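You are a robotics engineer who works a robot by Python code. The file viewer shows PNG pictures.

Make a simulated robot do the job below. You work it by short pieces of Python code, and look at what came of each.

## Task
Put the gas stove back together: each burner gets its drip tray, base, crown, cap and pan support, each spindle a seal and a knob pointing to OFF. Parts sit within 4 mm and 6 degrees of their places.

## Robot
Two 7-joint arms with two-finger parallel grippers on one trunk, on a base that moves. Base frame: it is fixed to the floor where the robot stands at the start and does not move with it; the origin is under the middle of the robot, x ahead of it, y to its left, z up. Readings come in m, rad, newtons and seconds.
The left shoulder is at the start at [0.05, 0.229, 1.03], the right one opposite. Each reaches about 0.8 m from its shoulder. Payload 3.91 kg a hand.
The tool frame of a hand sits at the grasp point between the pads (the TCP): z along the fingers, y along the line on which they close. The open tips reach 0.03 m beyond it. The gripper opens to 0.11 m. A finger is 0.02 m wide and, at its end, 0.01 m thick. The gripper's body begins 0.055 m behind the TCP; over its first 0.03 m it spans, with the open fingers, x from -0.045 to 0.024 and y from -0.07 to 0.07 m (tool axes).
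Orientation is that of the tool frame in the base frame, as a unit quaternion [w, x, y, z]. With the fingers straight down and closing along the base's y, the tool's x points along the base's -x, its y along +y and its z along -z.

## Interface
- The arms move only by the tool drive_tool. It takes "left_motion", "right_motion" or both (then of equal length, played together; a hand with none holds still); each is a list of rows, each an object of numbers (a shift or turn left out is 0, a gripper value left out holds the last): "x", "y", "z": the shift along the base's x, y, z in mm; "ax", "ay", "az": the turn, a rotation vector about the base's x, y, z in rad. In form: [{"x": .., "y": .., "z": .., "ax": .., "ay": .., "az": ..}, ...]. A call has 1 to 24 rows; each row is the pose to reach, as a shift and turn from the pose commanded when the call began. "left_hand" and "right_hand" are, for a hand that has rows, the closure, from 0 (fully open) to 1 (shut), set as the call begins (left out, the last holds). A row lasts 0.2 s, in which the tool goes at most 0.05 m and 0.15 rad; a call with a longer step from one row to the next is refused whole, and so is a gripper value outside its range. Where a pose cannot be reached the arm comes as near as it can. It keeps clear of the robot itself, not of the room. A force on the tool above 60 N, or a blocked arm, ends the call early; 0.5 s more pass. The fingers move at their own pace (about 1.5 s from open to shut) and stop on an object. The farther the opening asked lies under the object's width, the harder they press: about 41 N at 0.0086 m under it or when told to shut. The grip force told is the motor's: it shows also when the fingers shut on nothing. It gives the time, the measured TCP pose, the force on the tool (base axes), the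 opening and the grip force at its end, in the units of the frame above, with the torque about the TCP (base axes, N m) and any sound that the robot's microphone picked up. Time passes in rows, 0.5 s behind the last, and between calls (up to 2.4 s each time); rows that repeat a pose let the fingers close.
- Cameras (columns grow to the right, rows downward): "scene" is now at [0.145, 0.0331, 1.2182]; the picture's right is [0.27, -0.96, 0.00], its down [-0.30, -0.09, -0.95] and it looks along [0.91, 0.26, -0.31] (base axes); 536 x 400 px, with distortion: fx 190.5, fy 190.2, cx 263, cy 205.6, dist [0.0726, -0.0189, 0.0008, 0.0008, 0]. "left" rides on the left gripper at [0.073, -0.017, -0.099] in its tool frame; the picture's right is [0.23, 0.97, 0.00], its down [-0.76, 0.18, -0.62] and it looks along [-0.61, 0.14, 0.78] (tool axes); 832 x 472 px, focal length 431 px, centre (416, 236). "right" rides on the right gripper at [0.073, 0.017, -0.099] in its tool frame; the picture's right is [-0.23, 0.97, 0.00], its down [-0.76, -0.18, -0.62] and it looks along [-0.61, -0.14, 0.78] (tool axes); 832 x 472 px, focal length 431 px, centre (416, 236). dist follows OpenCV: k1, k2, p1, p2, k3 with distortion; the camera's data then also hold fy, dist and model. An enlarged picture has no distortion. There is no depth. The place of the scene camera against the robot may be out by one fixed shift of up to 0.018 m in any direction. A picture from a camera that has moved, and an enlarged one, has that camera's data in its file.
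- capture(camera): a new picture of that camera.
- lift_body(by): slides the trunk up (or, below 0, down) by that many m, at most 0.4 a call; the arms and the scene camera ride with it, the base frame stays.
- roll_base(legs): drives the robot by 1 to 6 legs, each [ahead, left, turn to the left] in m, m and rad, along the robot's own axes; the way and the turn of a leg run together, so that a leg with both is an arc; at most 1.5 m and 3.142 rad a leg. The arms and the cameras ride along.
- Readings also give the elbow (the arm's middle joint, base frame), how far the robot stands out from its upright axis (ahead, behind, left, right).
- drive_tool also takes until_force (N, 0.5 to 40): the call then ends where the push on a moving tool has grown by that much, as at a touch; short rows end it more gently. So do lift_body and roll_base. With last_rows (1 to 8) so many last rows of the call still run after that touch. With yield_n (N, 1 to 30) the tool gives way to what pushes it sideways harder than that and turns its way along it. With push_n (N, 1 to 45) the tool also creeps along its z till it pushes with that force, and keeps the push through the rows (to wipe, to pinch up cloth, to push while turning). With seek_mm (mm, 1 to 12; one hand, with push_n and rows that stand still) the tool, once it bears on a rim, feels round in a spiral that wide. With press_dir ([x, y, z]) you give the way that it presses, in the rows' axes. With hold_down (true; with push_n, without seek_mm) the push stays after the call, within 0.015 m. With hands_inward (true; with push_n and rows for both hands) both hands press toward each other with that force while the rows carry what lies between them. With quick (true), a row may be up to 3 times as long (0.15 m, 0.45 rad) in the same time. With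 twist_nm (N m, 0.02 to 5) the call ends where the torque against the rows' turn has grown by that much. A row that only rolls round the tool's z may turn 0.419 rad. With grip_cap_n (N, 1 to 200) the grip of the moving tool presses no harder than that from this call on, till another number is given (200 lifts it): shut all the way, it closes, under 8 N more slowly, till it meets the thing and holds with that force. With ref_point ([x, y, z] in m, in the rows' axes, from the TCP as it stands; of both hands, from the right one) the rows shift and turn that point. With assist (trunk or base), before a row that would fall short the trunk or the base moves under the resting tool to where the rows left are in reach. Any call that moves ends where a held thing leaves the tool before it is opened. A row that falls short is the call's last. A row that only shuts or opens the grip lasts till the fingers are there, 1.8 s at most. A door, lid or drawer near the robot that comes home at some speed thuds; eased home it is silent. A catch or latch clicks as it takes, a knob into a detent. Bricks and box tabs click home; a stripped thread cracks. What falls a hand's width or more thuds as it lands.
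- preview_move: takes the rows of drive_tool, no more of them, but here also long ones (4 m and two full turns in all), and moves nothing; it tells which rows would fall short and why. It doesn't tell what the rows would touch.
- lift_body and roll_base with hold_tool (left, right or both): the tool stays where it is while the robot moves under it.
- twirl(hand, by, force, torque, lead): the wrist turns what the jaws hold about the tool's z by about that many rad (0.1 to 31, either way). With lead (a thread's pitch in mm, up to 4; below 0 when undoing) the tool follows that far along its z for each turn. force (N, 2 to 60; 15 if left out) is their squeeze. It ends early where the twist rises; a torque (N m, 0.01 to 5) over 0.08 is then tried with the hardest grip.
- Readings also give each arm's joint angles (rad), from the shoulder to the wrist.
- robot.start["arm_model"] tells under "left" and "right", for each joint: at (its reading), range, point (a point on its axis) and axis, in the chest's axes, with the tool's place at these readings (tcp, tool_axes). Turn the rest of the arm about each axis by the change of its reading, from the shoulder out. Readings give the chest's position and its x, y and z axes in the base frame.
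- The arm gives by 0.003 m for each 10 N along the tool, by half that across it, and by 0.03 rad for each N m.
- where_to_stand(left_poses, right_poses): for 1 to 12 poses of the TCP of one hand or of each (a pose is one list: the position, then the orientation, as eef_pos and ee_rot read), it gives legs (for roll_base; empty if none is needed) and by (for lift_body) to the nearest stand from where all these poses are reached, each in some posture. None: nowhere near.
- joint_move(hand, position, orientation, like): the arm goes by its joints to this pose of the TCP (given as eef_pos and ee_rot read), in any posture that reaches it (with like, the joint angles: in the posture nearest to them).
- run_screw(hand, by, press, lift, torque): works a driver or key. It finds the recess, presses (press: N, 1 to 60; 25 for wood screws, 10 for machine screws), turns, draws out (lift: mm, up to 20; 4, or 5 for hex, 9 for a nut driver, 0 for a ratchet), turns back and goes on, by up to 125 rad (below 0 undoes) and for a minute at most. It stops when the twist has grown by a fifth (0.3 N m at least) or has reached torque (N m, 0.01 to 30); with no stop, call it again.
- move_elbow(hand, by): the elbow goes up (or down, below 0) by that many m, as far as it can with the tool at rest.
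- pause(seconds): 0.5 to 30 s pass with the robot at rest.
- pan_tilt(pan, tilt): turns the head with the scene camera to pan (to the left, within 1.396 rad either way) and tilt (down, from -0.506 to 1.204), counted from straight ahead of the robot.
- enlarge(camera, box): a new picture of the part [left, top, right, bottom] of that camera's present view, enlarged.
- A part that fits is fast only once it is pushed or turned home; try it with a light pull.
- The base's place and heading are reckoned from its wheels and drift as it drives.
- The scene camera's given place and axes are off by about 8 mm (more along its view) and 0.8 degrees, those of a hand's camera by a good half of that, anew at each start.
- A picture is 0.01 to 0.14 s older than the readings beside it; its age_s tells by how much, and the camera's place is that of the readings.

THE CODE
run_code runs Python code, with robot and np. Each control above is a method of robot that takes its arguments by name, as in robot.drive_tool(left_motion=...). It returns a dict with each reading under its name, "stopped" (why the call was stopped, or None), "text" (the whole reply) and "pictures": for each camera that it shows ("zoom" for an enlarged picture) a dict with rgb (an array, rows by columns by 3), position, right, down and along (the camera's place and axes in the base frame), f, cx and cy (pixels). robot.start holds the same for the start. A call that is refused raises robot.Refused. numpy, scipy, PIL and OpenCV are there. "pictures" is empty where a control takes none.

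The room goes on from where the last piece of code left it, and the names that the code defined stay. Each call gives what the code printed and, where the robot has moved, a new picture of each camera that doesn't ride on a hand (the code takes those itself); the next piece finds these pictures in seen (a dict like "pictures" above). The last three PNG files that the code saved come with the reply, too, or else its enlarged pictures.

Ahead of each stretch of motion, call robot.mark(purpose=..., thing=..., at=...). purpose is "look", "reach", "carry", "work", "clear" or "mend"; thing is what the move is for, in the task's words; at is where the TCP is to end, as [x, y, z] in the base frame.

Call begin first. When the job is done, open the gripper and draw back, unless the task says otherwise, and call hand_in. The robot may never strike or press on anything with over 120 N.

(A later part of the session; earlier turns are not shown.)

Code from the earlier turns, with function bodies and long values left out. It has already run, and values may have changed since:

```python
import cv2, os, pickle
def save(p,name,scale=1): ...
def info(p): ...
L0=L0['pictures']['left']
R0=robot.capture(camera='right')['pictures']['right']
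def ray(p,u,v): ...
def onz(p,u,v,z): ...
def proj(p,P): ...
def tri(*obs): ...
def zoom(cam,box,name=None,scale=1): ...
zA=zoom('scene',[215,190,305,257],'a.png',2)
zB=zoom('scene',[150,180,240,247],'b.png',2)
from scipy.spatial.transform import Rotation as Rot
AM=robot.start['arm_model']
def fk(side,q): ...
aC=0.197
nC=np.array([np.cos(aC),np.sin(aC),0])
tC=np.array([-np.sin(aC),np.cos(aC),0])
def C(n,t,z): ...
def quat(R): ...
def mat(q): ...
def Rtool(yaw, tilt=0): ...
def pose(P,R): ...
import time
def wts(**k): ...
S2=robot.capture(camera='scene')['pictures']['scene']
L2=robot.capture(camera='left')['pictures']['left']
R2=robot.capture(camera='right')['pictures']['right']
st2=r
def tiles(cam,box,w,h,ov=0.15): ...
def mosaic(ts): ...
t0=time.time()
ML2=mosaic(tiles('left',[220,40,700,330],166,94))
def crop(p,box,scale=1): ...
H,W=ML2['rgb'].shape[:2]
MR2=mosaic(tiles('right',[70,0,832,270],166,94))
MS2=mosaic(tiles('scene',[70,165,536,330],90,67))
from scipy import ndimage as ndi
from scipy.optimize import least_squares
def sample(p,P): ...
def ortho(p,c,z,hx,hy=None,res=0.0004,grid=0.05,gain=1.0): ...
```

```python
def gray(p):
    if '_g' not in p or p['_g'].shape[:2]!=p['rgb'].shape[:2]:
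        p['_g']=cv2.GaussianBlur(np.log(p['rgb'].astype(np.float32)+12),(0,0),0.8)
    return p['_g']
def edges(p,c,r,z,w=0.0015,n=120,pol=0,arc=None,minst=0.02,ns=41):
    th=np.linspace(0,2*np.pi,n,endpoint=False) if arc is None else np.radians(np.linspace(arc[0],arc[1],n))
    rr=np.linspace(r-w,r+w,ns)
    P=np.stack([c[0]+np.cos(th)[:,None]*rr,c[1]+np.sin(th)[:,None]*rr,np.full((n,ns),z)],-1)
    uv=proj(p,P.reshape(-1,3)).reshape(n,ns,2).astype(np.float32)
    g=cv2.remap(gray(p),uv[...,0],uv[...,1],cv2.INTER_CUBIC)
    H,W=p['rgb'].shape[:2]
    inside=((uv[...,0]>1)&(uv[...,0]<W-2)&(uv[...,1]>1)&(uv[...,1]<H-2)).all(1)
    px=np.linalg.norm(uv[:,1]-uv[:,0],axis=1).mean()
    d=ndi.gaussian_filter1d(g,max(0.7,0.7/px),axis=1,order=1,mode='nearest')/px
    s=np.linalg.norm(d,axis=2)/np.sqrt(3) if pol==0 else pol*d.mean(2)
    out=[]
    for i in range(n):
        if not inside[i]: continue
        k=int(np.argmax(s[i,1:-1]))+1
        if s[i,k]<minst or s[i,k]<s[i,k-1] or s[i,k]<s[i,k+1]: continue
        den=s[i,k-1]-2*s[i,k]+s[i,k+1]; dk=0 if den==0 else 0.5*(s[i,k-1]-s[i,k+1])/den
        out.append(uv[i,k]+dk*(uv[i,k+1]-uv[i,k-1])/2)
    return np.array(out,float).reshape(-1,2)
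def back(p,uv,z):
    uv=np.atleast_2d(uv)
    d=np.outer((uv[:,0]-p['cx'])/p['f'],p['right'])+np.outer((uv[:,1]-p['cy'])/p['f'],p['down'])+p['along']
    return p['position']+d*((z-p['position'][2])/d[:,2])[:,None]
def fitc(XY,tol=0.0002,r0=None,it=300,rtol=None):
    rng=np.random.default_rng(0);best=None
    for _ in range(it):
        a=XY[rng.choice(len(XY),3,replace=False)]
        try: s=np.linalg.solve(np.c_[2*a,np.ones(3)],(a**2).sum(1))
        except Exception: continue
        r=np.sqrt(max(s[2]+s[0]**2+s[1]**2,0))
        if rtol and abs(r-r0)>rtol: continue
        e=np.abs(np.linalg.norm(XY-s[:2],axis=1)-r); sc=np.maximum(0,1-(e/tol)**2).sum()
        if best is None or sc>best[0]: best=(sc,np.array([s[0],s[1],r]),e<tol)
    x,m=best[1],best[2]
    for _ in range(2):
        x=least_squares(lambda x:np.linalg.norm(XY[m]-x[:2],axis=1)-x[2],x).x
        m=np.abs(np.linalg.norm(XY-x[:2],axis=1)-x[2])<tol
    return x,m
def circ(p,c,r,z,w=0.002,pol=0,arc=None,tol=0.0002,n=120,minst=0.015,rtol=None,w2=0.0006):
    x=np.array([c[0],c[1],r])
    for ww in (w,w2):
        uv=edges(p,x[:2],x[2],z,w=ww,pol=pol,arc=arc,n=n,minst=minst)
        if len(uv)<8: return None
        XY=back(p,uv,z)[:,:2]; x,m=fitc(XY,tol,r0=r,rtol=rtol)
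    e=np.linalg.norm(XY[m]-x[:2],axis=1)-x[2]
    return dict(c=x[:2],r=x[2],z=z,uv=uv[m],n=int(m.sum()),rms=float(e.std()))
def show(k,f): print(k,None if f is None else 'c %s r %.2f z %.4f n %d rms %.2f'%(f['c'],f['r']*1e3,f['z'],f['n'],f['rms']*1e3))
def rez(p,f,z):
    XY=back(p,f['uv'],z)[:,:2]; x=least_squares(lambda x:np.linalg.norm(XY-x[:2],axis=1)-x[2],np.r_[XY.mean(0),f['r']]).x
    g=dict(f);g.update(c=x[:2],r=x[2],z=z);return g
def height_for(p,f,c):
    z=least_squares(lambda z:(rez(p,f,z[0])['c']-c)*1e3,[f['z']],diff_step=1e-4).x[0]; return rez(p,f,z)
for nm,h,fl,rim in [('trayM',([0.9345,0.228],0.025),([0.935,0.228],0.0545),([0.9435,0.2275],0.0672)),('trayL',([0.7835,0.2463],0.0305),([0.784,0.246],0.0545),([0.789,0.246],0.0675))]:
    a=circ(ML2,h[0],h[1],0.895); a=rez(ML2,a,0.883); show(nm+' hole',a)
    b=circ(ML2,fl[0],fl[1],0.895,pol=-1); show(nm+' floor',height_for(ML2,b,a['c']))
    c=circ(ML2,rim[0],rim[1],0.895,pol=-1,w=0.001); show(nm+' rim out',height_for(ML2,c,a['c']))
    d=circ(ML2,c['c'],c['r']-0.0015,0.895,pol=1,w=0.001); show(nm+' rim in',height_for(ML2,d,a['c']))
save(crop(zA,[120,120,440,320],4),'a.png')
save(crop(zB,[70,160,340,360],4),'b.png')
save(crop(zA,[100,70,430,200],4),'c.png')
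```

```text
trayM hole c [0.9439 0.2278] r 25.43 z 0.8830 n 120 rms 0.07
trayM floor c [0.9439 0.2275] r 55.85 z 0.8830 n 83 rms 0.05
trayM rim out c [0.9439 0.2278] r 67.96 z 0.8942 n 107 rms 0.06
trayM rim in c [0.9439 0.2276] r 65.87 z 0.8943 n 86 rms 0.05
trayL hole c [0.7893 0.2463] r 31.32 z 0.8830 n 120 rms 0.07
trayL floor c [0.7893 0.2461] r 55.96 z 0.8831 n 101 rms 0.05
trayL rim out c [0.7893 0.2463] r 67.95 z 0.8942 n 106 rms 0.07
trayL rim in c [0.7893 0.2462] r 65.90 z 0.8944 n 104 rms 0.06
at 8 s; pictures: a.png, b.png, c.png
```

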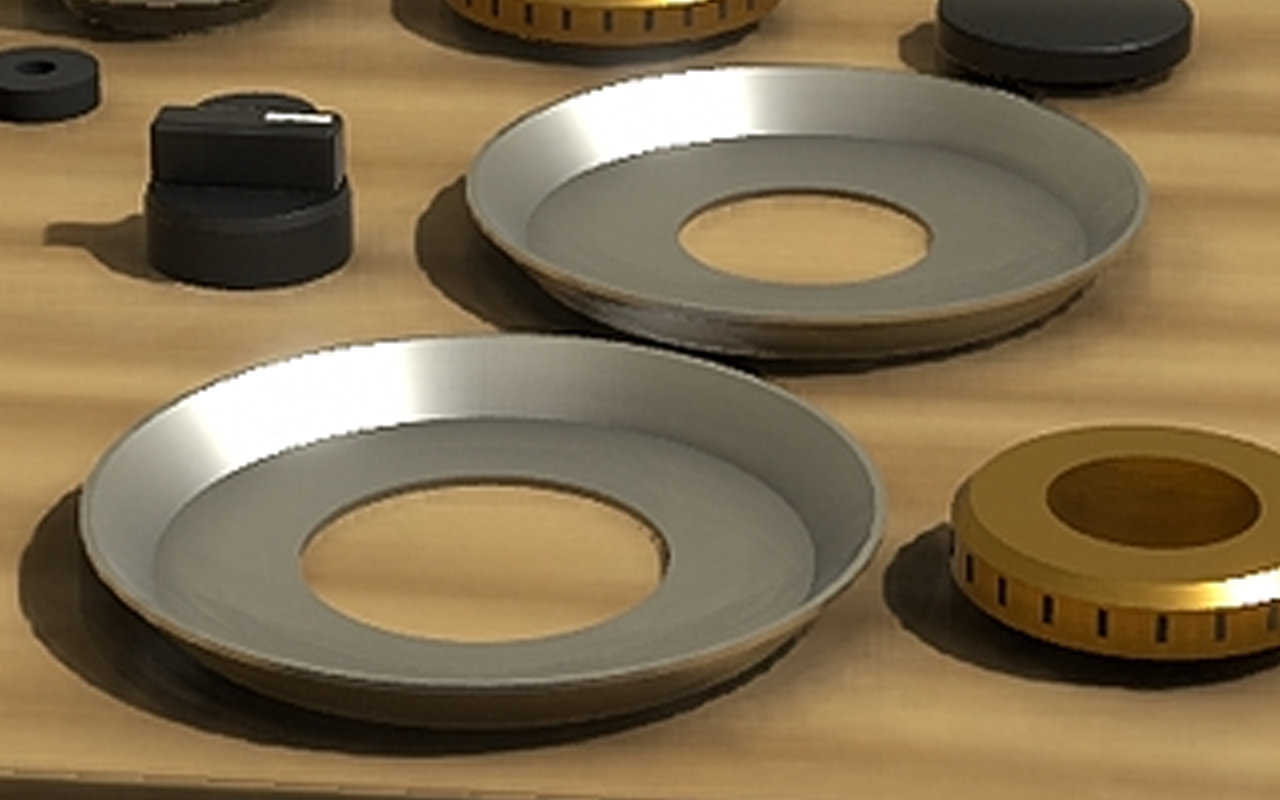

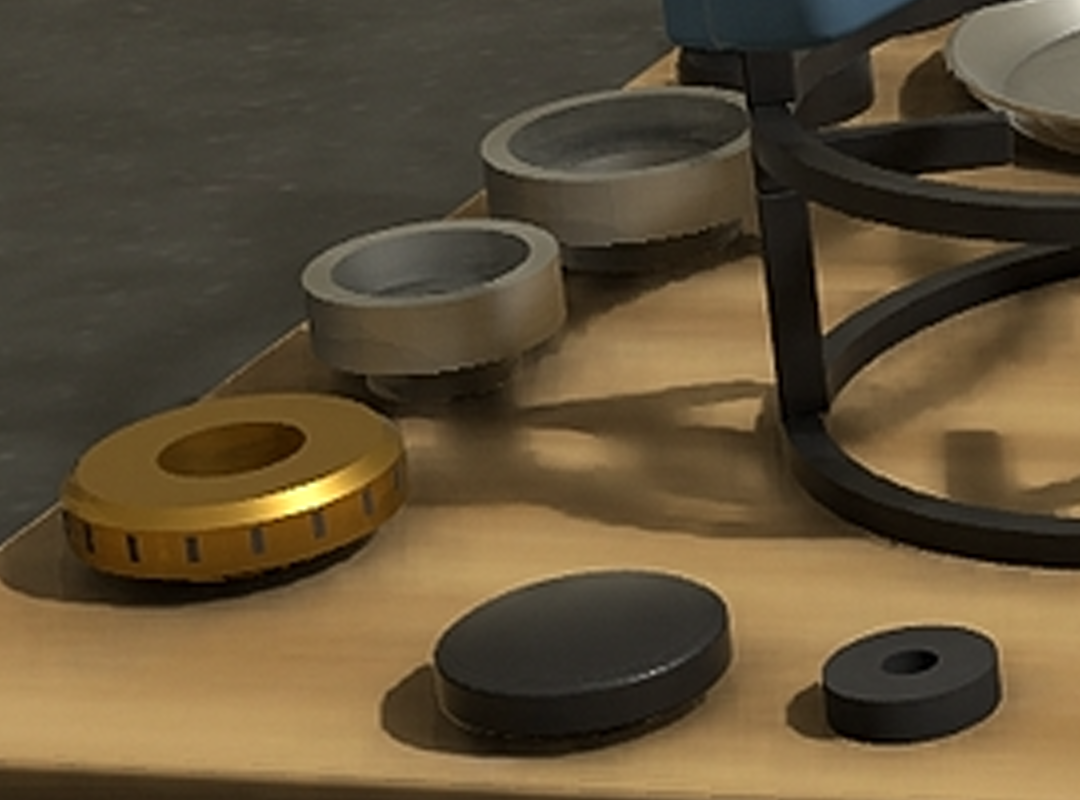

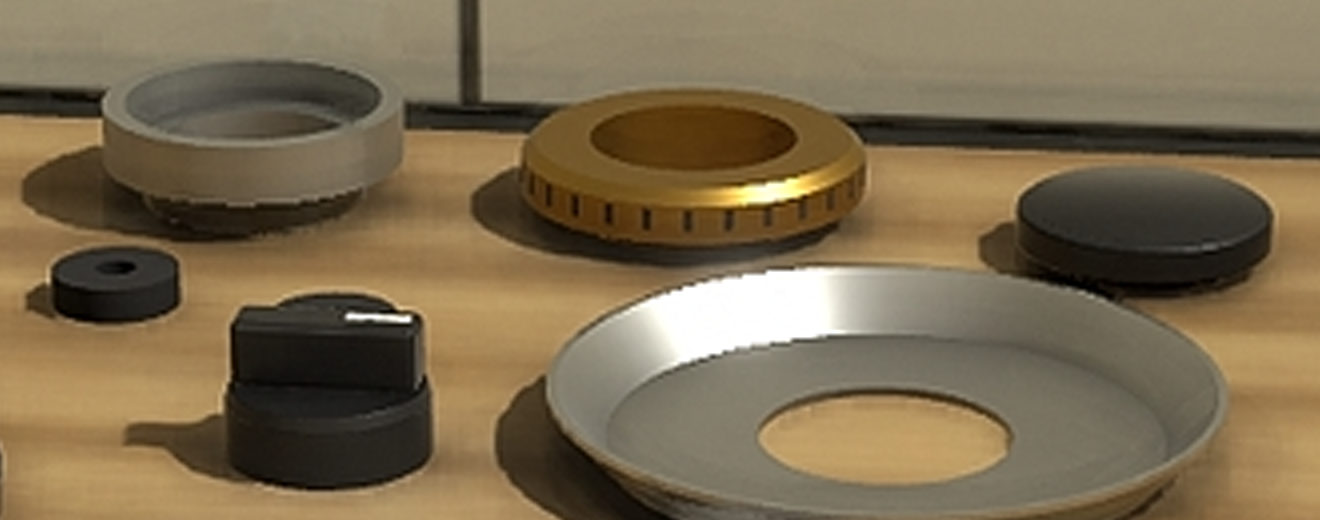

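```python
LIM=np.array(AM['left']['range'])
_P=np.array(AM['left']['point']);_A=np.array(AM['left']['axis']);_A/=np.linalg.norm(_A,axis=1)[:,None];_Q=np.array(AM['left']['at'])
_TCP=np.array(AM['left']['tcp']);_TR=Rot.from_matrix(np.array(AM['left']['tool_axes']).T).as_matrix()
_K=[np.array([[0,-a[2],a[1]],[a[2],0,-a[0]],[-a[1],a[0],0]]) for a in _A];_K2=[k@k for k in _K]
def fkL(q):
    R=np.eye(3);t=np.zeros(3);pts=np.zeros((7,3));ax=np.zeros((7,3))
    for i in range(7):
        pts[i]=R@_P[i]+t;ax[i]=R@_A[i];d=q[i]-_Q[i]
        Ri=np.eye(3)+np.sin(d)*_K[i]+(1-np.cos(d))*_K2[i]
        t=t+R@(_P[i]-Ri@_P[i]);R=R@Ri
    return R@_TCP+t,R@_TR,pts,ax
def Rz(a): return Rot.from_euler('z',a).as_matrix()
def ik(P,R,q0,chest,it=150,null=0.3,elb=0.0):
    cp,ch=chest; Rc=Rz(ch); P=Rc.T@(np.array(P)-cp); R=Rc.T@R; q=np.array(q0,float)
    for k in range(it):
        t,Rt,pts,ax=fkL(q)
        e=np.r_[P-t,0.3*Rot.from_matrix(R@Rt.T).as_rotvec()]
        J=np.r_[np.cross(ax,t-pts).T,0.3*ax.T]
        Ji=J.T@np.linalg.inv(J@J.T+1e-4*np.eye(6))
        g=np.exp(-(q-LIM[:,0])/0.2)-np.exp(-(LIM[:,1]-q)/0.2)
        g[3]=0
        if elb: g[:3]+=elb*np.cross(ax[:3],pts[3]-pts[:3])[:,2]
        dq=Ji@e+(null if k<it-10 else 0)*(np.eye(7)-Ji@J)@g
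        m=np.abs(dq).max()
        if m>0.2: dq*=0.2/m
        q=np.clip(q+dq,LIM[:,0],LIM[:,1])
        if m<1e-4: break
    t,Rt,pts,ax=fkL(q)
    err=np.linalg.norm(P-t)+0.2*Rot.from_matrix(R@Rt.T).magnitude()
    return q,err,Rc@pts[3]+cp
def marg(q):
    m=np.minimum(q-LIM[:,0],LIM[:,1]-q); return m
def Rrim(az,tilt,side=1):
    # the hand leans outward at azimuth az of the tray; side=+1: tool +y is the lower (outer) finger
    u=np.array([np.cos(az),np.sin(az),0]);up=np.array([0,0,1.])
    z=-np.sin(tilt)*u-np.cos(tilt)*up
    y=side*(np.cos(tilt)*u-np.sin(tilt)*up)
    return np.stack([np.cross(y,z),y,z],1)
parts=dict(trayL=(0.789,0.246),trayM=(0.944,0.228),trayS=(1.0,0.538),baseL=(1.045,0.40),baseM=(0.88,0.61),baseS=(0.805,0.60),crownL=(1.06,0.30),crownM=(0.808,0.136),crownS=(0.728,0.585),capL=(1.06,0.2),capM=(0.695,0.49),capS=(0.717,0.366),supp=(0.825,0.45),sealA=(0.958,0.35),sealB=(0.972,0.405),sealC=(0.705,0.438),knobA=(0.907,0.333),knobB=(0.945,0.625),knobC=(1.005,0.637),b1=(0.882,-0.069),b2=(0.899,-0.247),b3=(0.914,-0.424),sp1=(0.739,-0.083),sp2=(0.756,-0.26),sp3=(0.773,-0.437))
def stand(t0,h,z=1.18,n=0.285): return (C(n,t0,z),aC+np.radians(h))
def shoulder(ch): return ch[0]+Rz(ch[1])@np.array([0.05,0.229,0])
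q_now=np.array(st2['left_joint angles'])
for h in (-70,-55):
  ch=stand(0.06,h); sh=shoulder(ch); print('heading',h,'shoulder',sh)
  for k,(x,y) in parts.items():
    z=0.98 if k[0]=='b' and len(k)==2 or k[:2]=='sp' else (1.07 if k=='supp' else 0.915)
    yaw=np.arctan2(y-sh[1],x-sh[0]); d=np.hypot(y-sh[1],x-sh[0])
    q,e,el=ik([x,y,z],Rtool(yaw),q_now,ch,elb=0.5)
    print('%7s d %.3f yaw %4.0f err %.4f'%(k,d,np.degrees(yaw),e),np.round(q,2),'elbow z %.2f'%el[2])
```

```text
heading -70 shoulder [0.4894 0.1908 1.18  ]
  trayL d 0.305 yaw   10 err 0.0000 [ 0.32  2.27 -1.28  2.2   1.84 -0.56  1.11] elbow z 1.36
  trayM d 0.456 yaw    5 err 0.0000 [ 0.1   1.99 -0.91  1.56  2.15 -0.86  0.65] elbow z 1.29
  trayS d 0.617 yaw   34 err 0.0109 [-0.72  1.38  0.98  0.15  1.3  -1.45  0.07] elbow z 1.14
  baseL d 0.594 yaw   21 err 0.0000 [-0.56  1.42  0.57  0.54  1.5  -1.46  0.28] elbow z 1.14
  baseM d 0.573 yaw   47 err 0.0001 [-0.82  0.9   1.81  0.8   0.63 -1.77  0.24] elbow z 1.06
  baseS d 0.517 yaw   52 err 0.0001 [-0.96  0.59  1.73  1.22  0.9  -1.83  0.48] elbow z 1.04
 crownL d 0.581 yaw   11 err 0.0000 [ 0.28  1.52 -0.52  0.71  1.72 -1.38  0.36] elbow z 1.16
 crownM d 0.323 yaw  -10 err 0.0000 [-0.01  2.13 -0.73  2.13  1.8  -0.7   1.09] elbow z 1.33
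 crownS d 0.461 yaw   59 err 0.0001 [-1.02  0.33  1.72  1.54  1.01 -1.85  0.65] elbow z 1.03
   capL d 0.571 yaw    1 err 0.0000 [ 1.02  1.42 -1.17  0.82  1.61 -1.41  0.42] elbow z 1.15
   capM d 0.363 yaw   56 err 0.0001 [ 0.62  2.53 -2.14  1.97  2.53 -0.42  0.52] elbow z 1.37
   capS d 0.287 yaw   38 err 0.0001 [ 0.32  2.45 -1.77  2.26  2.25 -0.24  0.83] elbow z 1.39
   supp d 0.424 yaw   38 err 0.0000 [ 2.43  0.68  1.29  1.71 -2.19 -1.21 -0.69] elbow z 1.36
  sealA d 0.495 yaw   19 err 0.0000 [-0.83  1.01  1.14  1.35  1.16 -1.71  0.63] elbow z 1.07
  sealB d 0.528 yaw   24 err 0.0000 [-0.81  1.03  1.21  1.15  1.1  -1.7   0.52] elbow z 1.08
  sealC d 0.328 yaw   49 err 0.0001 [ 0.51  2.5  -2.01  2.11  2.44 -0.34  0.62] elbow z 1.38
  knobA d 0.441 yaw   19 err 0.0000 [-0.89  0.87  1.19  1.63  1.16 -1.75  0.76] elbow z 1.06
  knobB d 0.629 yaw   44 err 0.0244 [-0.7   1.27  2.41  0.2  -0.12 -1.53 -0.  ] elbow z 1.13
  knobC d 0.682 yaw   41 err 0.0778 [-0.55  1.34  2.46  0.17 -0.36 -1.44 -0.02] elbow z 1.14
     b1 d 0.471 yaw  -33 err 0.0001 [-0.82  2.25  0.36  1.51  2.11 -1.08  0.64] elbow z 1.30
     b2 d 0.600 yaw  -47 err 0.1589 [-1.15  2.57  0.66  0.69  2.37 -1.29  0.23] elbow z 1.27
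     b3 d 0.747 yaw  -55 err 0.4485 [-1.15  2.57  0.86  0.29  2.36 -1.35  0.08] elbow z 1.28
    sp1 d 0.371 yaw  -48 err 0.0000 [-0.76  2.28  0.47  1.97  1.92 -1.03  0.92] elbow z 1.32
    sp2 d 0.524 yaw  -59 err 0.0775 [-1.15  2.57  0.87  1.23  2.08 -1.21  0.54] elbow z 1.28
    sp3 d 0.689 yaw  -66 err 0.4431 [-1.15  2.57  0.88  0.54  2.3  -1.32  0.2 ] elbow z 1.28
heading -55 shoulder [0.4621 0.2456 1.18  ]
  trayL d 0.327 yaw    0 err 0.0000 [-0.14  2.11 -0.56  2.11  1.79 -0.73  1.08] elbow z 1.33
  trayM d 0.482 yaw   -2 err 0.0001 [-0.76  2.06  0.07  1.42  2.13 -0.94  0.6 ] elbow z 1.27
  trayS d 0.612 yaw   29 err 0.0056 [ 1.    1.27 -0.35  0.13  0.89 -1.48  0.05] elbow z 1.14
  baseL d 0.603 yaw   15 err 0.0000 [ 1.15  1.16 -0.97  0.35  1.31 -1.49  0.17] elbow z 1.13
  baseM d 0.554 yaw   41 err 0.0000 [-0.76  1.09  1.22  0.96  1.06 -1.68  0.43] elbow z 1.08
  baseS d 0.493 yaw   46 err 0.0000 [-0.9   0.82  1.37  1.36  1.06 -1.77  0.6 ] elbow z 1.05
 crownL d 0.600 yaw    5 err 0.1338 [-1.15  2.18  0.23  0.54  2.71 -1.2   0.1 ] elbow z 1.24
 crownM d 0.363 yaw  -18 err 0.0000 [-0.67  2.15  0.11  1.97  1.82 -0.84  0.99] elbow z 1.30
 crownS d 0.431 yaw   52 err 0.0001 [-0.98  0.58  1.45  1.68  1.09 -1.82  0.75] elbow z 1.04
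   capL d 0.600 yaw   -4 err 0.1509 [-1.15  2.34  0.27  0.59  2.69 -1.18  0.12] elbow z 1.25
   capM d 0.338 yaw   46 err 0.0000 [ 0.4   2.38 -1.67  2.07  2.24 -0.43  0.77] elbow z 1.37
   capS d 0.282 yaw   25 err 0.0000 [ 0.32  2.29 -1.29  2.28  1.74 -0.53  1.22] elbow z 1.36
   supp d 0.416 yaw   29 err 0.0136 [-1.15  1.06  1.65  1.74  1.44 -2.01  0.9 ] elbow z 1.13
  sealA d 0.507 yaw   12 err 0.0000 [ 0.16  1.61 -0.46  1.29  1.69 -1.29  0.66] elbow z 1.18
  sealB d 0.534 yaw   17 err 0.0000 [ 0.3   1.61 -0.64  1.11  1.76 -1.29  0.56] elbow z 1.19
  sealC d 0.310 yaw   38 err 0.0000 [ 0.33  2.36 -1.51  2.18  2.05 -0.42  0.96] elbow z 1.38
  knobA d 0.453 yaw   11 err 0.0000 [-0.18  1.98 -0.56  1.57  2.1  -0.88  0.68] elbow z 1.29
  knobB d 0.614 yaw   38 err 0.0075 [ 0.5   1.4  -0.01  0.13  1.06 -1.47  0.06] elbow z 1.14
  knobC d 0.669 yaw   36 err 0.0636 [ 0.84  1.36 -0.17  0.08  0.88 -1.4   0.02] elbow z 1.15
     b1 d 0.525 yaw  -37 err 0.0120 [-1.15  2.57  0.74  1.21  2.15 -1.18  0.5 ] elbow z 1.28
     b2 d 0.658 yaw  -48 err 0.3735 [-1.15  2.57  0.87  0.62  2.28 -1.31  0.23] elbow z 1.28
     b3 d 0.808 yaw  -56 err 0.6519 [-1.15  2.57  0.93  0.35  2.33 -1.31  0.16] elbow z 1.28
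    sp1 d 0.430 yaw  -50 err 0.0022 [-1.08  2.57  0.85  1.71  1.96 -1.11  0.79] elbow z 1.30
    sp2 d 0.585 yaw  -60 err 0.2999 [-1.15  2.57  1.01  1.1   2.08 -1.23  0.48] elbow z 1.28
    sp3 d 0.750 yaw  -66 err 0.6053 [-1.15  2.57  1.01  0.69  2.2  -1.24  0.32] elbow z 1.28
at 8 s; pictures: none, as the robot has not moved
```

```python
zc=0.872
W=np.array([onz(MS2,u,v,zc) for u,v in [(170,155),(905,163),(1270,167)]]); print('wall',W@nC,W@tC)
E=np.array([onz(S2,u,v,zc) for u,v in [(28,337),(150,339),(300,341),(450,345)]]); print('edge',E@nC,E@tC)
def wts2(st,**k):
    r=robot.where_to_stand(**k); l=r.get('legs')
    if l is None: return None
    xy=np.array(st['robot x, y, heading'][:2]);h=st['robot x, y, heading'][2]
    for a,b,c in l:
        xy+=np.array([a*np.cos(h)-b*np.sin(h),a*np.sin(h)+b*np.cos(h)]);h+=c
    return 'n %.3f t %.3f head(rel) %.0f by %.2f'%(xy@nC[:2],xy@tC[:2],np.degrees(h-aC),r['by']), l
for t in (-0.1,0.05,0.12,0.2,0.3):
  for n in (1.08,1.095,1.11):
    print(t,n,wts2(st2,left_poses=[pose(C(n,t,0.95),Rtool(aC))]))
```

```text
wall [1.215  1.2054 1.2007] [ 0.7485  0.1536 -0.1367]
edge [0.6053 0.5972 0.5924 0.5947] [ 0.46    0.2073 -0.1049 -0.4049]
-0.1 1.08 None
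-0.1 1.095 None
-0.1 1.11 None
0.05 1.08 ('n 0.286 t 0.047 head(rel) -71 by 0.00', [[0.0, 0.075, 0.0], [0.0, 0.0, -1.047]])
0.05 1.095 ('n 0.286 t 0.047 head(rel) -71 by 0.00', [[0.0, 0.075, 0.0], [0.0, 0.0, -1.047]])
0.05 1.11 None
0.12 1.08 ('n 0.301 t 0.121 head(rel) -71 by 0.00', [[0.0, 0.15, 0.0], [0.0, 0.0, -1.047]])
0.12 1.095 ('n 0.301 t 0.121 head(rel) -71 by 0.00', [[0.0, 0.15, 0.0], [0.0, 0.0, -1.047]])
0.12 1.11 ('n 0.301 t 0.121 head(rel) -71 by 0.00', [[0.0, 0.15, 0.0], [0.0, 0.0, -1.047]])
0.2 1.08 ('n 0.301 t 0.121 head(rel) -71 by 0.00', [[0.0, 0.15, 0.0], [0.0, 0.0, -1.047]])
0.2 1.095 ('n 0.301 t 0.121 head(rel) -71 by 0.00', [[0.0, 0.15, 0.0], [0.0, 0.0, -1.047]])
0.2 1.11 ('n 0.301 t 0.121 head(rel) -71 by 0.00', [[0.0, 0.15, 0.0], [0.0, 0.0, -1.047]])
0.3 1.08 ('n 0.301 t 0.121 head(rel) -71 by 0.00', [[0.0, 0.15, 0.0], [0.0, 0.0, -1.047]])
0.3 1.095 None
0.3 1.11 None
at 8 s; pictures: scene
```

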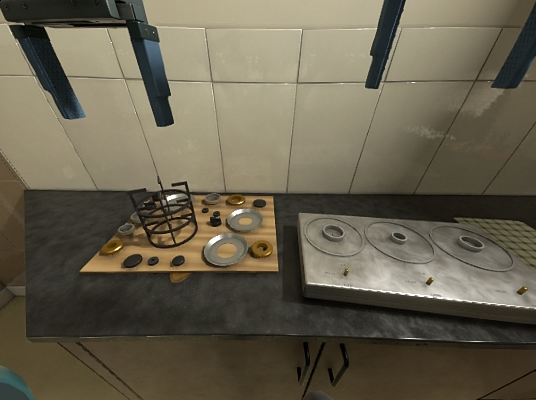

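```python
def leg_to(st,xy,h):
    x0,y0,h0=st['robot x, y, heading']; th=h-h0
    d=Rz(-h0)[:2,:2]@(np.array(xy[:2])-[x0,y0])
    if abs(th)>1e-3:
        d=np.linalg.solve(np.array([[np.sin(th),-(1-np.cos(th))],[1-np.cos(th),np.sin(th)]])/th,d)
    return [float(d[0]),float(d[1]),float(th)]
leg=leg_to(st2,C(0.29,0.04,0),aC-np.radians(68)); print(leg)
robot.mark(purpose='reach',thing='drip tray',at=[0.67,-0.06,1.32])
r=robot.roll_base(legs=[leg]); print(r['stopped'])
r=robot.pan_tilt(pan=1.05,tilt=0.6)
print(r['text']); st3=r
print(np.array(r['robot x, y, heading'][:2])@nC[:2],np.array(r['robot x, y, heading'][:2])@tC[:2])
L3=robot.capture(camera='left')['pictures']['left'];S3=robot.capture(camera='scene')['pictures']['scene'];R3=robot.capture(camera='right')['pictures']['right']
save(L3,'l.png');save(R3,'r.png')
```

```text
[-0.02892054513708805, 0.06607238209477417, -0.9878238913561441]
None
t: 12.4
left_eef_pos: [0.666, -0.0541, 1.3198]
left_ee_rot: [0.0, 0.475, 0.88, 0.0]
left_force: [-0.3, -0.2, 0.2]
left_torque: [0.02, -0.01, 0.01]
left_gripper_width: 0.1098
left_gripper_force: 0.0
left_joint angles: [-0.159, 2.477, 0.754, 1.669, 2.539, -1.796, 0.66]
left_elbow: [0.6774, 0.236, 1.4246]
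right_eef_pos: [0.4072, -0.2966, 1.3567]
right_ee_rot: [0.0, 0.477, 0.879, 0.001]
right_force: [-0.1, -0.7, 0.5]
right_torque: [0.04, 0.0, 0.02]
right_gripper_width: 0.1099
right_gripper_force: 0.1
right_joint angles: [2.45, 0.36, -1.698, 1.218, -0.829, 2.009, -2.164]
right_elbow: [0.1433, -0.2784, 1.4076]
trunk travel left (down, up): [-0.4, 0.103]
robot x, y, heading: [0.2784, 0.0972, -0.992]
stands out: [0.45, 0.295, 0.484, 0.386]
chest position: [0.2768, 0.0973, 1.1802]
chest axes: [[0.5464, -0.8375, 0.0], [0.8375, 0.5464, 0.0], [0.0, 0.0, 1.0]]
head pan, tilt: [1.051, 0.599]
0.2920400208906632 0.040829232152723015
at 12 s; pictures: scene, l.png, r.png
```

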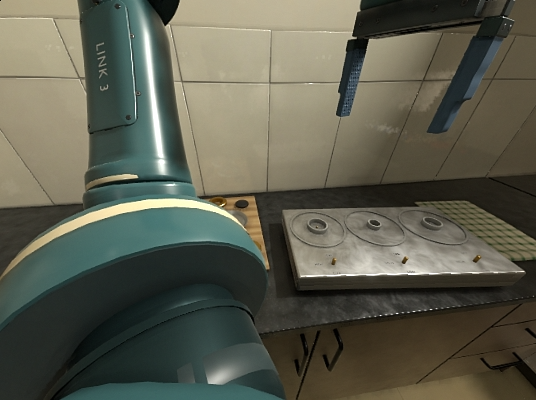

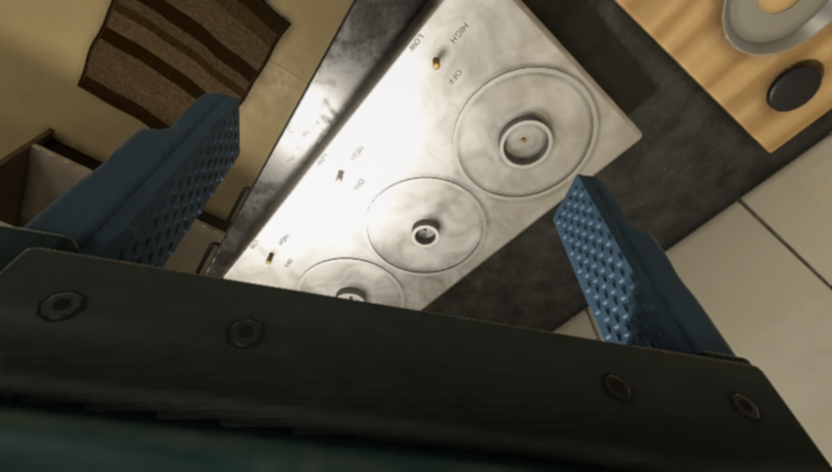

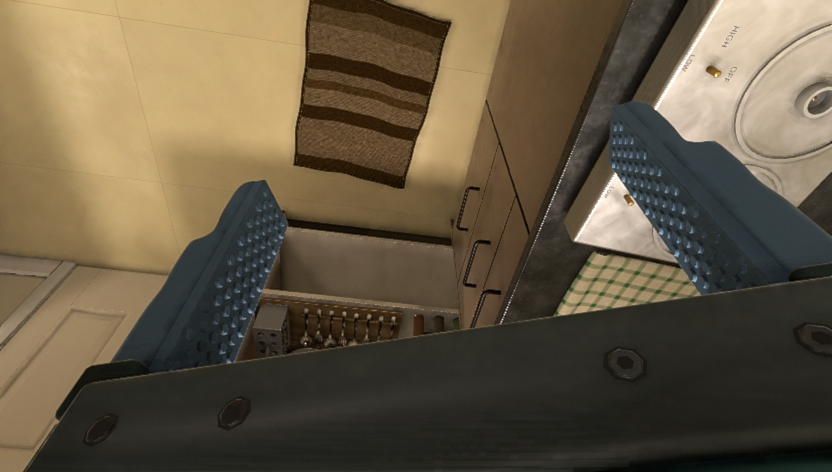

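```python
def camR(p): 
    return Rot.from_matrix(np.stack([p['right'],p['down'],p['along']],1)).as_matrix()
for p,s in ((L0,robot.start),(L2,st2),(L3,st3)):
    Rt=mat(s['left_ee_rot']); print(Rt.T@(p['position']-s['left_eef_pos']), (Rt.T@camR(p)).T.ravel())
ML3=mosaic(tiles('left',[240,10,650,320],166,94))
MS3=mosaic(tiles('scene',[200,190,520,290],90,67))
save(ortho(ML3,[0.85,-0.24],0.93,0.18,0.29,res=0.0005),'a.png')
save(crop(MS3,[400,0,1900,600]),'b.png')
```

```text
[ 0.0743 -0.0177 -0.0993] [ 0.2269  0.9739 -0.0025 -0.7601  0.1754 -0.6256 -0.6089  0.1438  0.7801]
[ 0.0724 -0.0175 -0.0974] [ 0.2272  0.9739 -0.0027 -0.761   0.1758 -0.6245 -0.6077  0.1439  0.781 ]
[ 0.0731 -0.0166 -0.1004] [ 0.2252  0.9743  0.0003 -0.7619  0.1763 -0.6233 -0.6074  0.1401  0.782 ]
at 12 s; pictures: a.png, b.png
```

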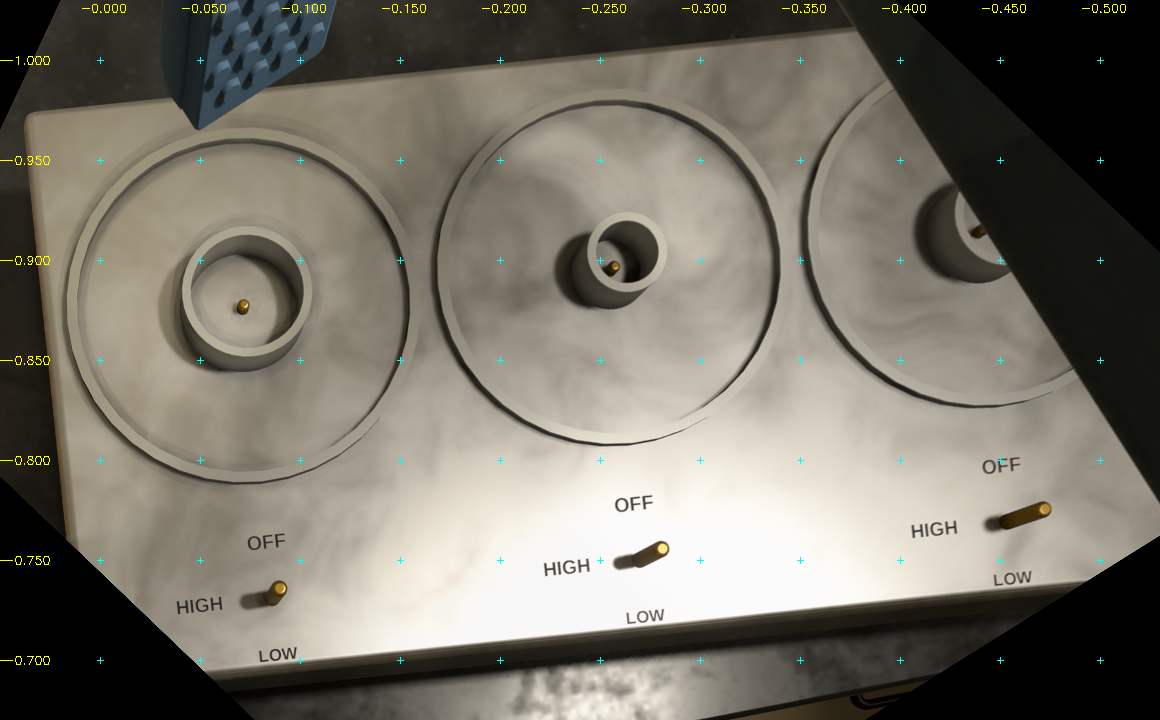

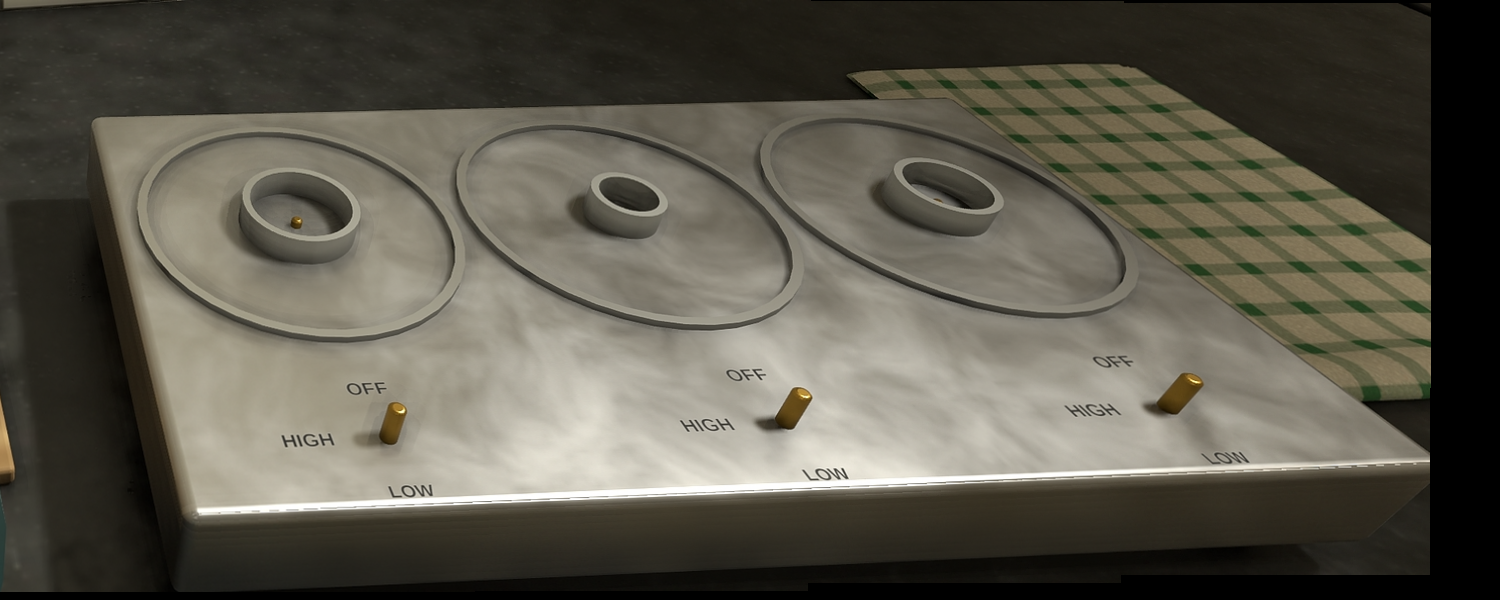

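```python
for p in (L0,L2,ML2,L3,ML3,R0,R2,R3): print(p['position'],p['right'],p['down'],p['along'])
F1=zoom('left',[170,80,300,180]);F2=zoom('left',[520,160,650,260])
save(F1,'a.png');save(F2,'b.png');print(info(F1),info(F2))
print(robot.capture(camera='left')['text'])
```

```text
[0.2654 0.2244 1.2694] [-0.2288  0.9734  0.001 ] [0.761  0.1782 0.6238] [ 0.607   0.1435 -0.7816]
[0.5382 0.2544 1.4182] [-0.2291  0.9734  0.0012] [0.7618 0.1785 0.6226] [ 0.6059  0.1436 -0.7825]
[0.5382 0.2544 1.4182] [-0.2291  0.9734  0.0012] [0.7618 0.1785 0.6226] [ 0.6059  0.1436 -0.7825]
[ 0.612  -0.0021  1.4202] [ 0.6909  0.7229 -0.0003] [ 0.5654 -0.5402  0.6234] [ 0.4504 -0.4308 -0.782 ]
[ 0.612  -0.0021  1.4202] [ 0.6909  0.7229 -0.0003] [ 0.5654 -0.5402  0.6234] [ 0.4504 -0.4308 -0.782 ]
[ 0.3287 -0.09    1.3059] [0.2272 0.9739 0.001 ] [ 0.761  -0.1782  0.6237] [ 0.6076 -0.141  -0.7816]
[ 0.6021 -0.0598  1.4561] [ 0.2254  0.9743 -0.0005] [ 0.7615 -0.1759  0.624 ] [ 0.6078 -0.1409 -0.7814]
[ 0.3812 -0.2257  1.4557] [ 0.9404  0.3403 -0.0002] [ 0.266  -0.7349  0.6238] [ 0.2121 -0.5866 -0.7816]
{'position': array([ 0.612 , -0.0021,  1.4202]), 'right': array([ 0.6909,  0.7229, -0.0003]), 'down': array([ 0.5654, -0.5402,  0.6234]), 'along': array([ 0.4504, -0.4308, -0.782 ]), 'f': 2033.3, 'cx': 1270.3, 'cy': 736.3, 'age_s': 0.053} {'position': array([ 0.612 , -0.0021,  1.4202]), 'right': array([ 0.6909,  0.7229, -0.0003]), 'down': array([ 0.5654, -0.5402,  0.6234]), 'along': array([ 0.4504, -0.4308, -0.782 ]), 'f': 2033.3, 'cx': -381.7, 'cy': 358.7, 'age_s': 0.053}
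taken
at 12 s; pictures: a.png, b.png
```

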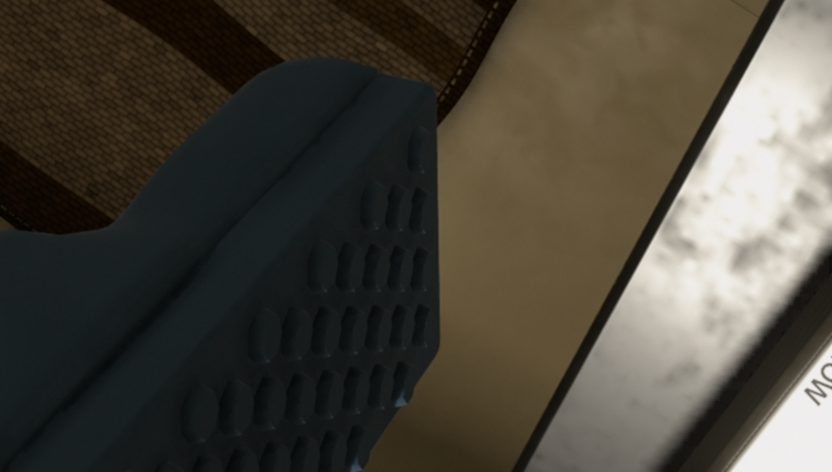

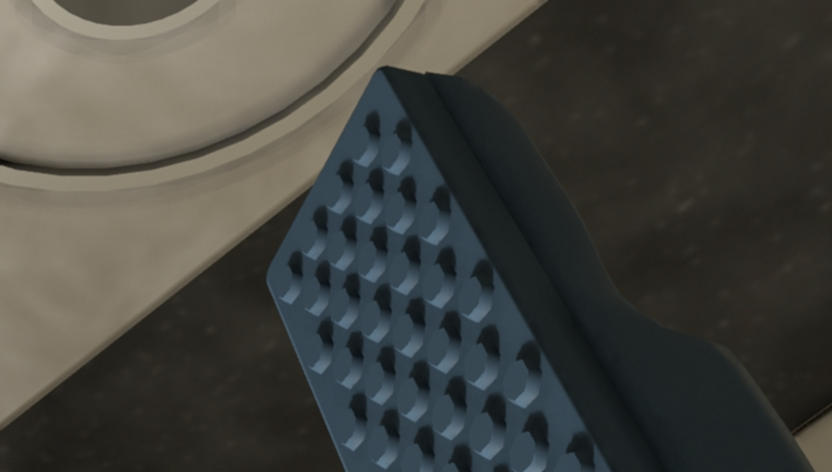

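```python
Rn=Rot.from_matrix(np.array([[0.2271,0.9739,0.0],[-0.7613,0.1775,-0.6236],[-0.6073,0.1416,0.7818]]).T).as_matrix(); tn=np.array([0.073,-0.017,-0.099])
def toolcam(p,Rh=None,th=None):
    Rh=Rn if Rh is None else Rh; th=tn if th is None else th
    q=dict(p); q.update(position=th,right=Rh[:,0],down=Rh[:,1],along=Rh[:,2]); return q
FC=[(F1,433,84,(1,-1)),(F1,441,348,(-1,-1)),(F2,383,65,(1,1)),(F2,266,278,(-1,1))]
for p,u,v,(sx,sy) in FC:
    o,d=ray(toolcam(p),u,v); print(o+d*(sy*0.055-o[1])/d[1], o+d*(0.03-o[2])/d[2])
def fingres(Rh,th,hw=0.0105,zt=0.03):
    return np.concatenate([(proj(toolcam(p,Rh,th),[sx*hw,sy*0.055,zt])[0]-[u,v])/2033*0.15*1e3 for p,u,v,(sx,sy) in FC])
s=least_squares(lambda x:np.r_[fingres(Rot.from_rotvec(x[3:6]*1e-3).as_matrix()@Rn,tn+x[:3]*1e-3,x[6]*1e-3)/0.1,x[:3]/3,x[3:6]/6],np.r_[np.zeros(6),10.])
print(s.x,s.fun)
```

```text
[ 0.0182 -0.055   0.0189] [ 0.013  -0.0586  0.03  ]
[ 0.0002 -0.055   0.0192] [-0.0064 -0.0585  0.03  ]
[0.0115 0.055  0.0312] [0.012  0.0544 0.03  ]
[-0.0087  0.055   0.0316] [-0.0077  0.0541  0.03  ]
[-3.875   3.1775  3.2878  7.2254 -4.7814 -5.7715  9.6042] [ 1.0454 -0.2856 -1.1237  0.6534 -0.3832  0.1503  0.4211 -0.5247 -1.2917  1.0592  1.0959  1.2042 -0.7969 -0.9619]
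at 12 s; pictures: none, as the robot has not moved
```

```python
from scipy.sparse import lil_matrix
VIEWS={};OBS=[];PIC={}
PAR={'cam:left':np.array([-3.,3,3,0,0,0]),'cam:right':np.zeros(6),'cam:scene':np.zeros(6),'st:0':np.zeros(3),'st:A':np.zeros(3)}
FIXED={'st:A'}; STC={'0':np.array([0.27,0.03,0]),'A':np.array([0.28,0.1,0])}
RINGS={}; ZPRI={}
def rv(x): 
    a=np.linalg.norm(x)
    if a<1e-12: return np.eye(3)
    k=np.asarray(x)/a;K=np.array([[0,-k[2],k[1]],[k[2],0,-k[0]],[-k[1],k[0],0]]);return np.eye(3)+np.sin(a)*K+(1-np.cos(a))*K@K
def addview(name,p,cam,standk,st=None):
    Rc=camR(p);pos=np.array(p['position'],float)
    if cam=='left':
        Rt=Rc@Rn.T; pt=pos-Rt@tn
        if st is not None:
            pt=0.28*pt+0.72*np.array(st['left_eef_pos'])
            Rt=rv(0.12*Rot.from_matrix(mat(st['left_ee_rot'])@Rt.T).as_rotvec())@Rt
        VIEWS[name]=dict(cam=cam,R=Rt,t=pt,stand=standk)
    else: VIEWS[name]=dict(cam=cam,R=Rc,t=pos,stand=standk)
    PAR['v:'+name]=np.zeros(6);PIC[name]=p
def handeye(P=None):
    c=(P or PAR)['cam:left']*1e-3; return rv(c[3:])@Rn,tn+c[:3]
def s2w(k,P=None):
    s=(P or PAR)['st:'+k]*1e-3; R=rv([0,0,s[2]]); return R,STC[k]-R@STC[k]+[s[0],s[1],0]
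def toolpose(name,P=None):
    P=P or PAR; V=VIEWS[name]; d=P['v:'+name]*1e-3; Rs,ts=s2w(V['stand'],P)
    return Rs@rv(d[3:])@V['R'],Rs@(V['t']+d[:3])+ts
def campose(name,P=None):
    P=P or PAR; R,t=toolpose(name,P); cam=VIEWS[name]['cam']
    if cam=='left': Rh,th=handeye(P)
    else: c=P['cam:'+cam]*1e-3; Rh,th=rv(c[3:]),c[:3]
    return R@Rh,t+R@th
def cal(name,p=None):
    p=PIC[name] if p is None else p
    gray(p); R,t=campose(name); q=dict(p); q.update(position=t,right=R[:,0],down=R[:,1],along=R[:,2]); return q
def defring(obj,ring,zkeys,rkey,c=None,r=None):
    RINGS[(obj,ring)]=(zkeys,rkey)
    if c is not None and 'o:'+obj not in PAR: PAR['o:'+obj]=np.array(c[:2])*1e3
    if r is not None and 'r:'+rkey not in PAR: PAR['r:'+rkey]=np.array([r*1e3])
def setz(k,v,sd=5): PAR['z:'+k]=np.array([v*1e3]); ZPRI['z:'+k]=(v*1e3,sd)
def Z(k,P=None): return float((P or PAR)['z:'+k][0])*1e-3
def O(k): return PAR['o:'+k]*1e-3
def ringgeo(obj,ring,P=None):
    P=P or PAR; zk,rk=RINGS[(obj,ring)]
    return P['o:'+obj]*1e-3,sum(P['z:'+k][0] for k in zk)*1e-3,P['r:'+rk][0]*1e-3
def see(view,obj,ring,pol=0,w=0.0015,c=None,p=None,quiet=False,minn=25,rtol=0.0008,**k):
    p=cal(view,p); c0,z,r=ringgeo(obj,ring)
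    try: f=circ(p,c0 if c is None else c,r,z,w=w,pol=pol,rtol=rtol,**k)
    except Exception as e: f=None
    if f is None or f['n']<minn:
        if not quiet: print(view,obj,ring,'not found',None if f is None else f['n'])
        return None
    if not quiet: print(view,obj,ring,'d',np.round((f['c']-c0)*1e3,2),'dr %.2f n %d rms %.2f'%((f['r']-r)*1e3,f['n'],f['rms']*1e3))
    uv=f['uv'][np.linspace(0,f['n']-1,min(20,f['n'])).astype(int)]
    OBS[:]=[o for o in OBS if o[:3]!=(view,obj,ring)]
    OBS.append((view,obj,ring,np.c_[(uv-[p['cx'],p['cy']])/p['f'],np.ones(len(uv))]))
    return f
EXTRA=[]
def bundle(verbose=True,free=None):
    used=set(['cam:left'])
    for v,o,g,_ in OBS:
        zk,rk=RINGS[(o,g)]; used|={'v:'+v,'cam:'+VIEWS[v]['cam'],'st:'+VIEWS[v]['stand'],'o:'+o,'r:'+rk}|{'z:'+k for k in zk}
    for ks,fn in EXTRA: used|=set(ks)
    keys=[k for k in PAR if k in used and k not in FIXED and (free is None or free(k))]
    idx={};n=0
    for k in keys: idx[k]=np.arange(n,n+len(PAR[k]));n+=len(PAR[k])
    blocks=[]
    for v,o,g,xy in OBS:
        zk,rk=RINGS[(o,g)]; ks=['v:'+v,'cam:'+VIEWS[v]['cam'],'st:'+VIEWS[v]['stand'],'o:'+o,'r:'+rk]+['z:'+k for k in zk]
        def fn(P,v=v,o=o,g=g,xy=xy):
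            R,t=campose(v,P);c,z,r=ringgeo(o,g,P);d=xy@R.T;s=(z-t[2])/d[:,2]
            e=np.linalg.norm(t[:2]+d[:,:2]*s[:,None]-c,axis=1)-r
            return e*1e3/((0.08+0.4*s.mean())*(2.5 if VIEWS[v]['cam']=='scene' else 1))
        blocks.append((ks,fn,(v,o,g)))
    for k in keys:
        if k[:2]=='v:':
            sd=np.array([.45]*3+[.8]*3) if VIEWS[k[2:]]['cam']=='left' else (np.array([.8]*3+[.9]*3) if VIEWS[k[2:]]['cam']=='right' else np.array([2.5]*3+[2.]*3))
            blocks.append(([k],lambda P,k=k,sd=sd:P[k]/sd,k))
        elif k[:4]=='cam:': blocks.append(([k],lambda P,k=k:P[k]/(np.array([8.]*3+[10.]*3) if k=='cam:scene' else np.array([3.]*3+[5.]*3)),k))
        elif k[:3]=='st:': blocks.append(([k],lambda P,k=k:P[k]/np.array([5.,5,10]),k))
        elif k in ZPRI: blocks.append(([k],lambda P,k=k:(P[k]-ZPRI[k][0])/ZPRI[k][1],k))
    for ks,fn in EXTRA: blocks.append((ks,fn,'extra'))
    blocks=[b for b in blocks if any(k in idx for k in b[0])]
    for it in range(8):
        H=np.eye(n)*1e-6;g=np.zeros(n);res=[]
        for ks,fn,tag in blocks:
            r0=fn(PAR);cols=[];J=[]
            for k in dict.fromkeys(ks):
                if k not in idx: continue
                for j in range(len(PAR[k])):
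                    PAR[k][j]+=1e-3;J.append((fn(PAR)-r0)/1e-3);PAR[k][j]-=1e-3;cols.append(idx[k][j])
            J=np.array(J).T; rms=np.sqrt((r0**2).mean()); w=1/(1+(rms/1.5)**2) if (it>=2 and isinstance(tag,tuple)) else 1
            H[np.ix_(cols,cols)]+=w*J.T@J;g[cols]+=w*J.T@r0;res.append((rms,tag))
        dx=-np.linalg.solve(H,g)
        for k in keys: PAR[k]+=dx[idx[k]]
        if it>=2 and np.abs(dx).max()<0.01: break
    cov=np.linalg.inv(H); global SD
    SD={k:np.sqrt(np.diag(cov)[idx[k]]) for k in keys}
    if verbose:
        if 'cam:left' in SD: print('hand-eye',np.round(PAR['cam:left'],2),'+-',np.round(SD['cam:left'],2))
        print('worst',[(round(a,1),b) for a,b in sorted(res,key=lambda x:-x[0])[:5]])
def pp(*pre):
    for k in PAR:
        if k.startswith(pre): print(k,np.round(PAR[k],2),'+-',np.round(SD.get(k,0),2))
PAR['f:hw']=np.array([9.7,30.,55.])
def fingblock(P):
    Rh,th=handeye(P);hw,zt,hy=P['f:hw']*1e-3
    e=np.concatenate([(proj(toolcam(p,Rh,th),[sx*hw,sy*hy,zt])[0]-[u,v])/2033*0.15*1e3 for p,u,v,(sx,sy) in FC])
    return np.r_[e/0.25,(P['f:hw']-[10,30,55])/[0.7,1.0,0.5]]
EXTRA.append((['cam:left','f:hw'],fingblock))
addview('L2',ML2,'left','0',st2);addview('R2',MR2,'right','0');addview('S2',MS2,'scene','0');addview('L3',ML3,'left','A',st3);addview('S3',MS3,'scene','A')
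setz('stove',0.934);setz('board',0.884);setz('collar',0.016,0.01);setz('tray',0.0125,0.01);setz('sp',0.020,0.01)
for b,c,r in (('b1',(0.876,-0.068),0.0305),('b2',(0.893,-0.245),0.0185),('b3',(0.91,-0.422),0.0245)):
    defring(b,'out',['stove','collar'],b+'out',c,r);defring(b,'in',['stove','collar'],b+'in',c,r-0.004)
ims=[]
for v in ('L3','R2','S2','S3'):
    ims.append(np.hstack([ortho(cal(v),O(b),0.95,0.045,res=0.0003,grid=0.02) for b in ('b1','b2','b3')]))
save(np.vstack(ims),'a.png')
```

```text
at 12 s; pictures: a.png
```

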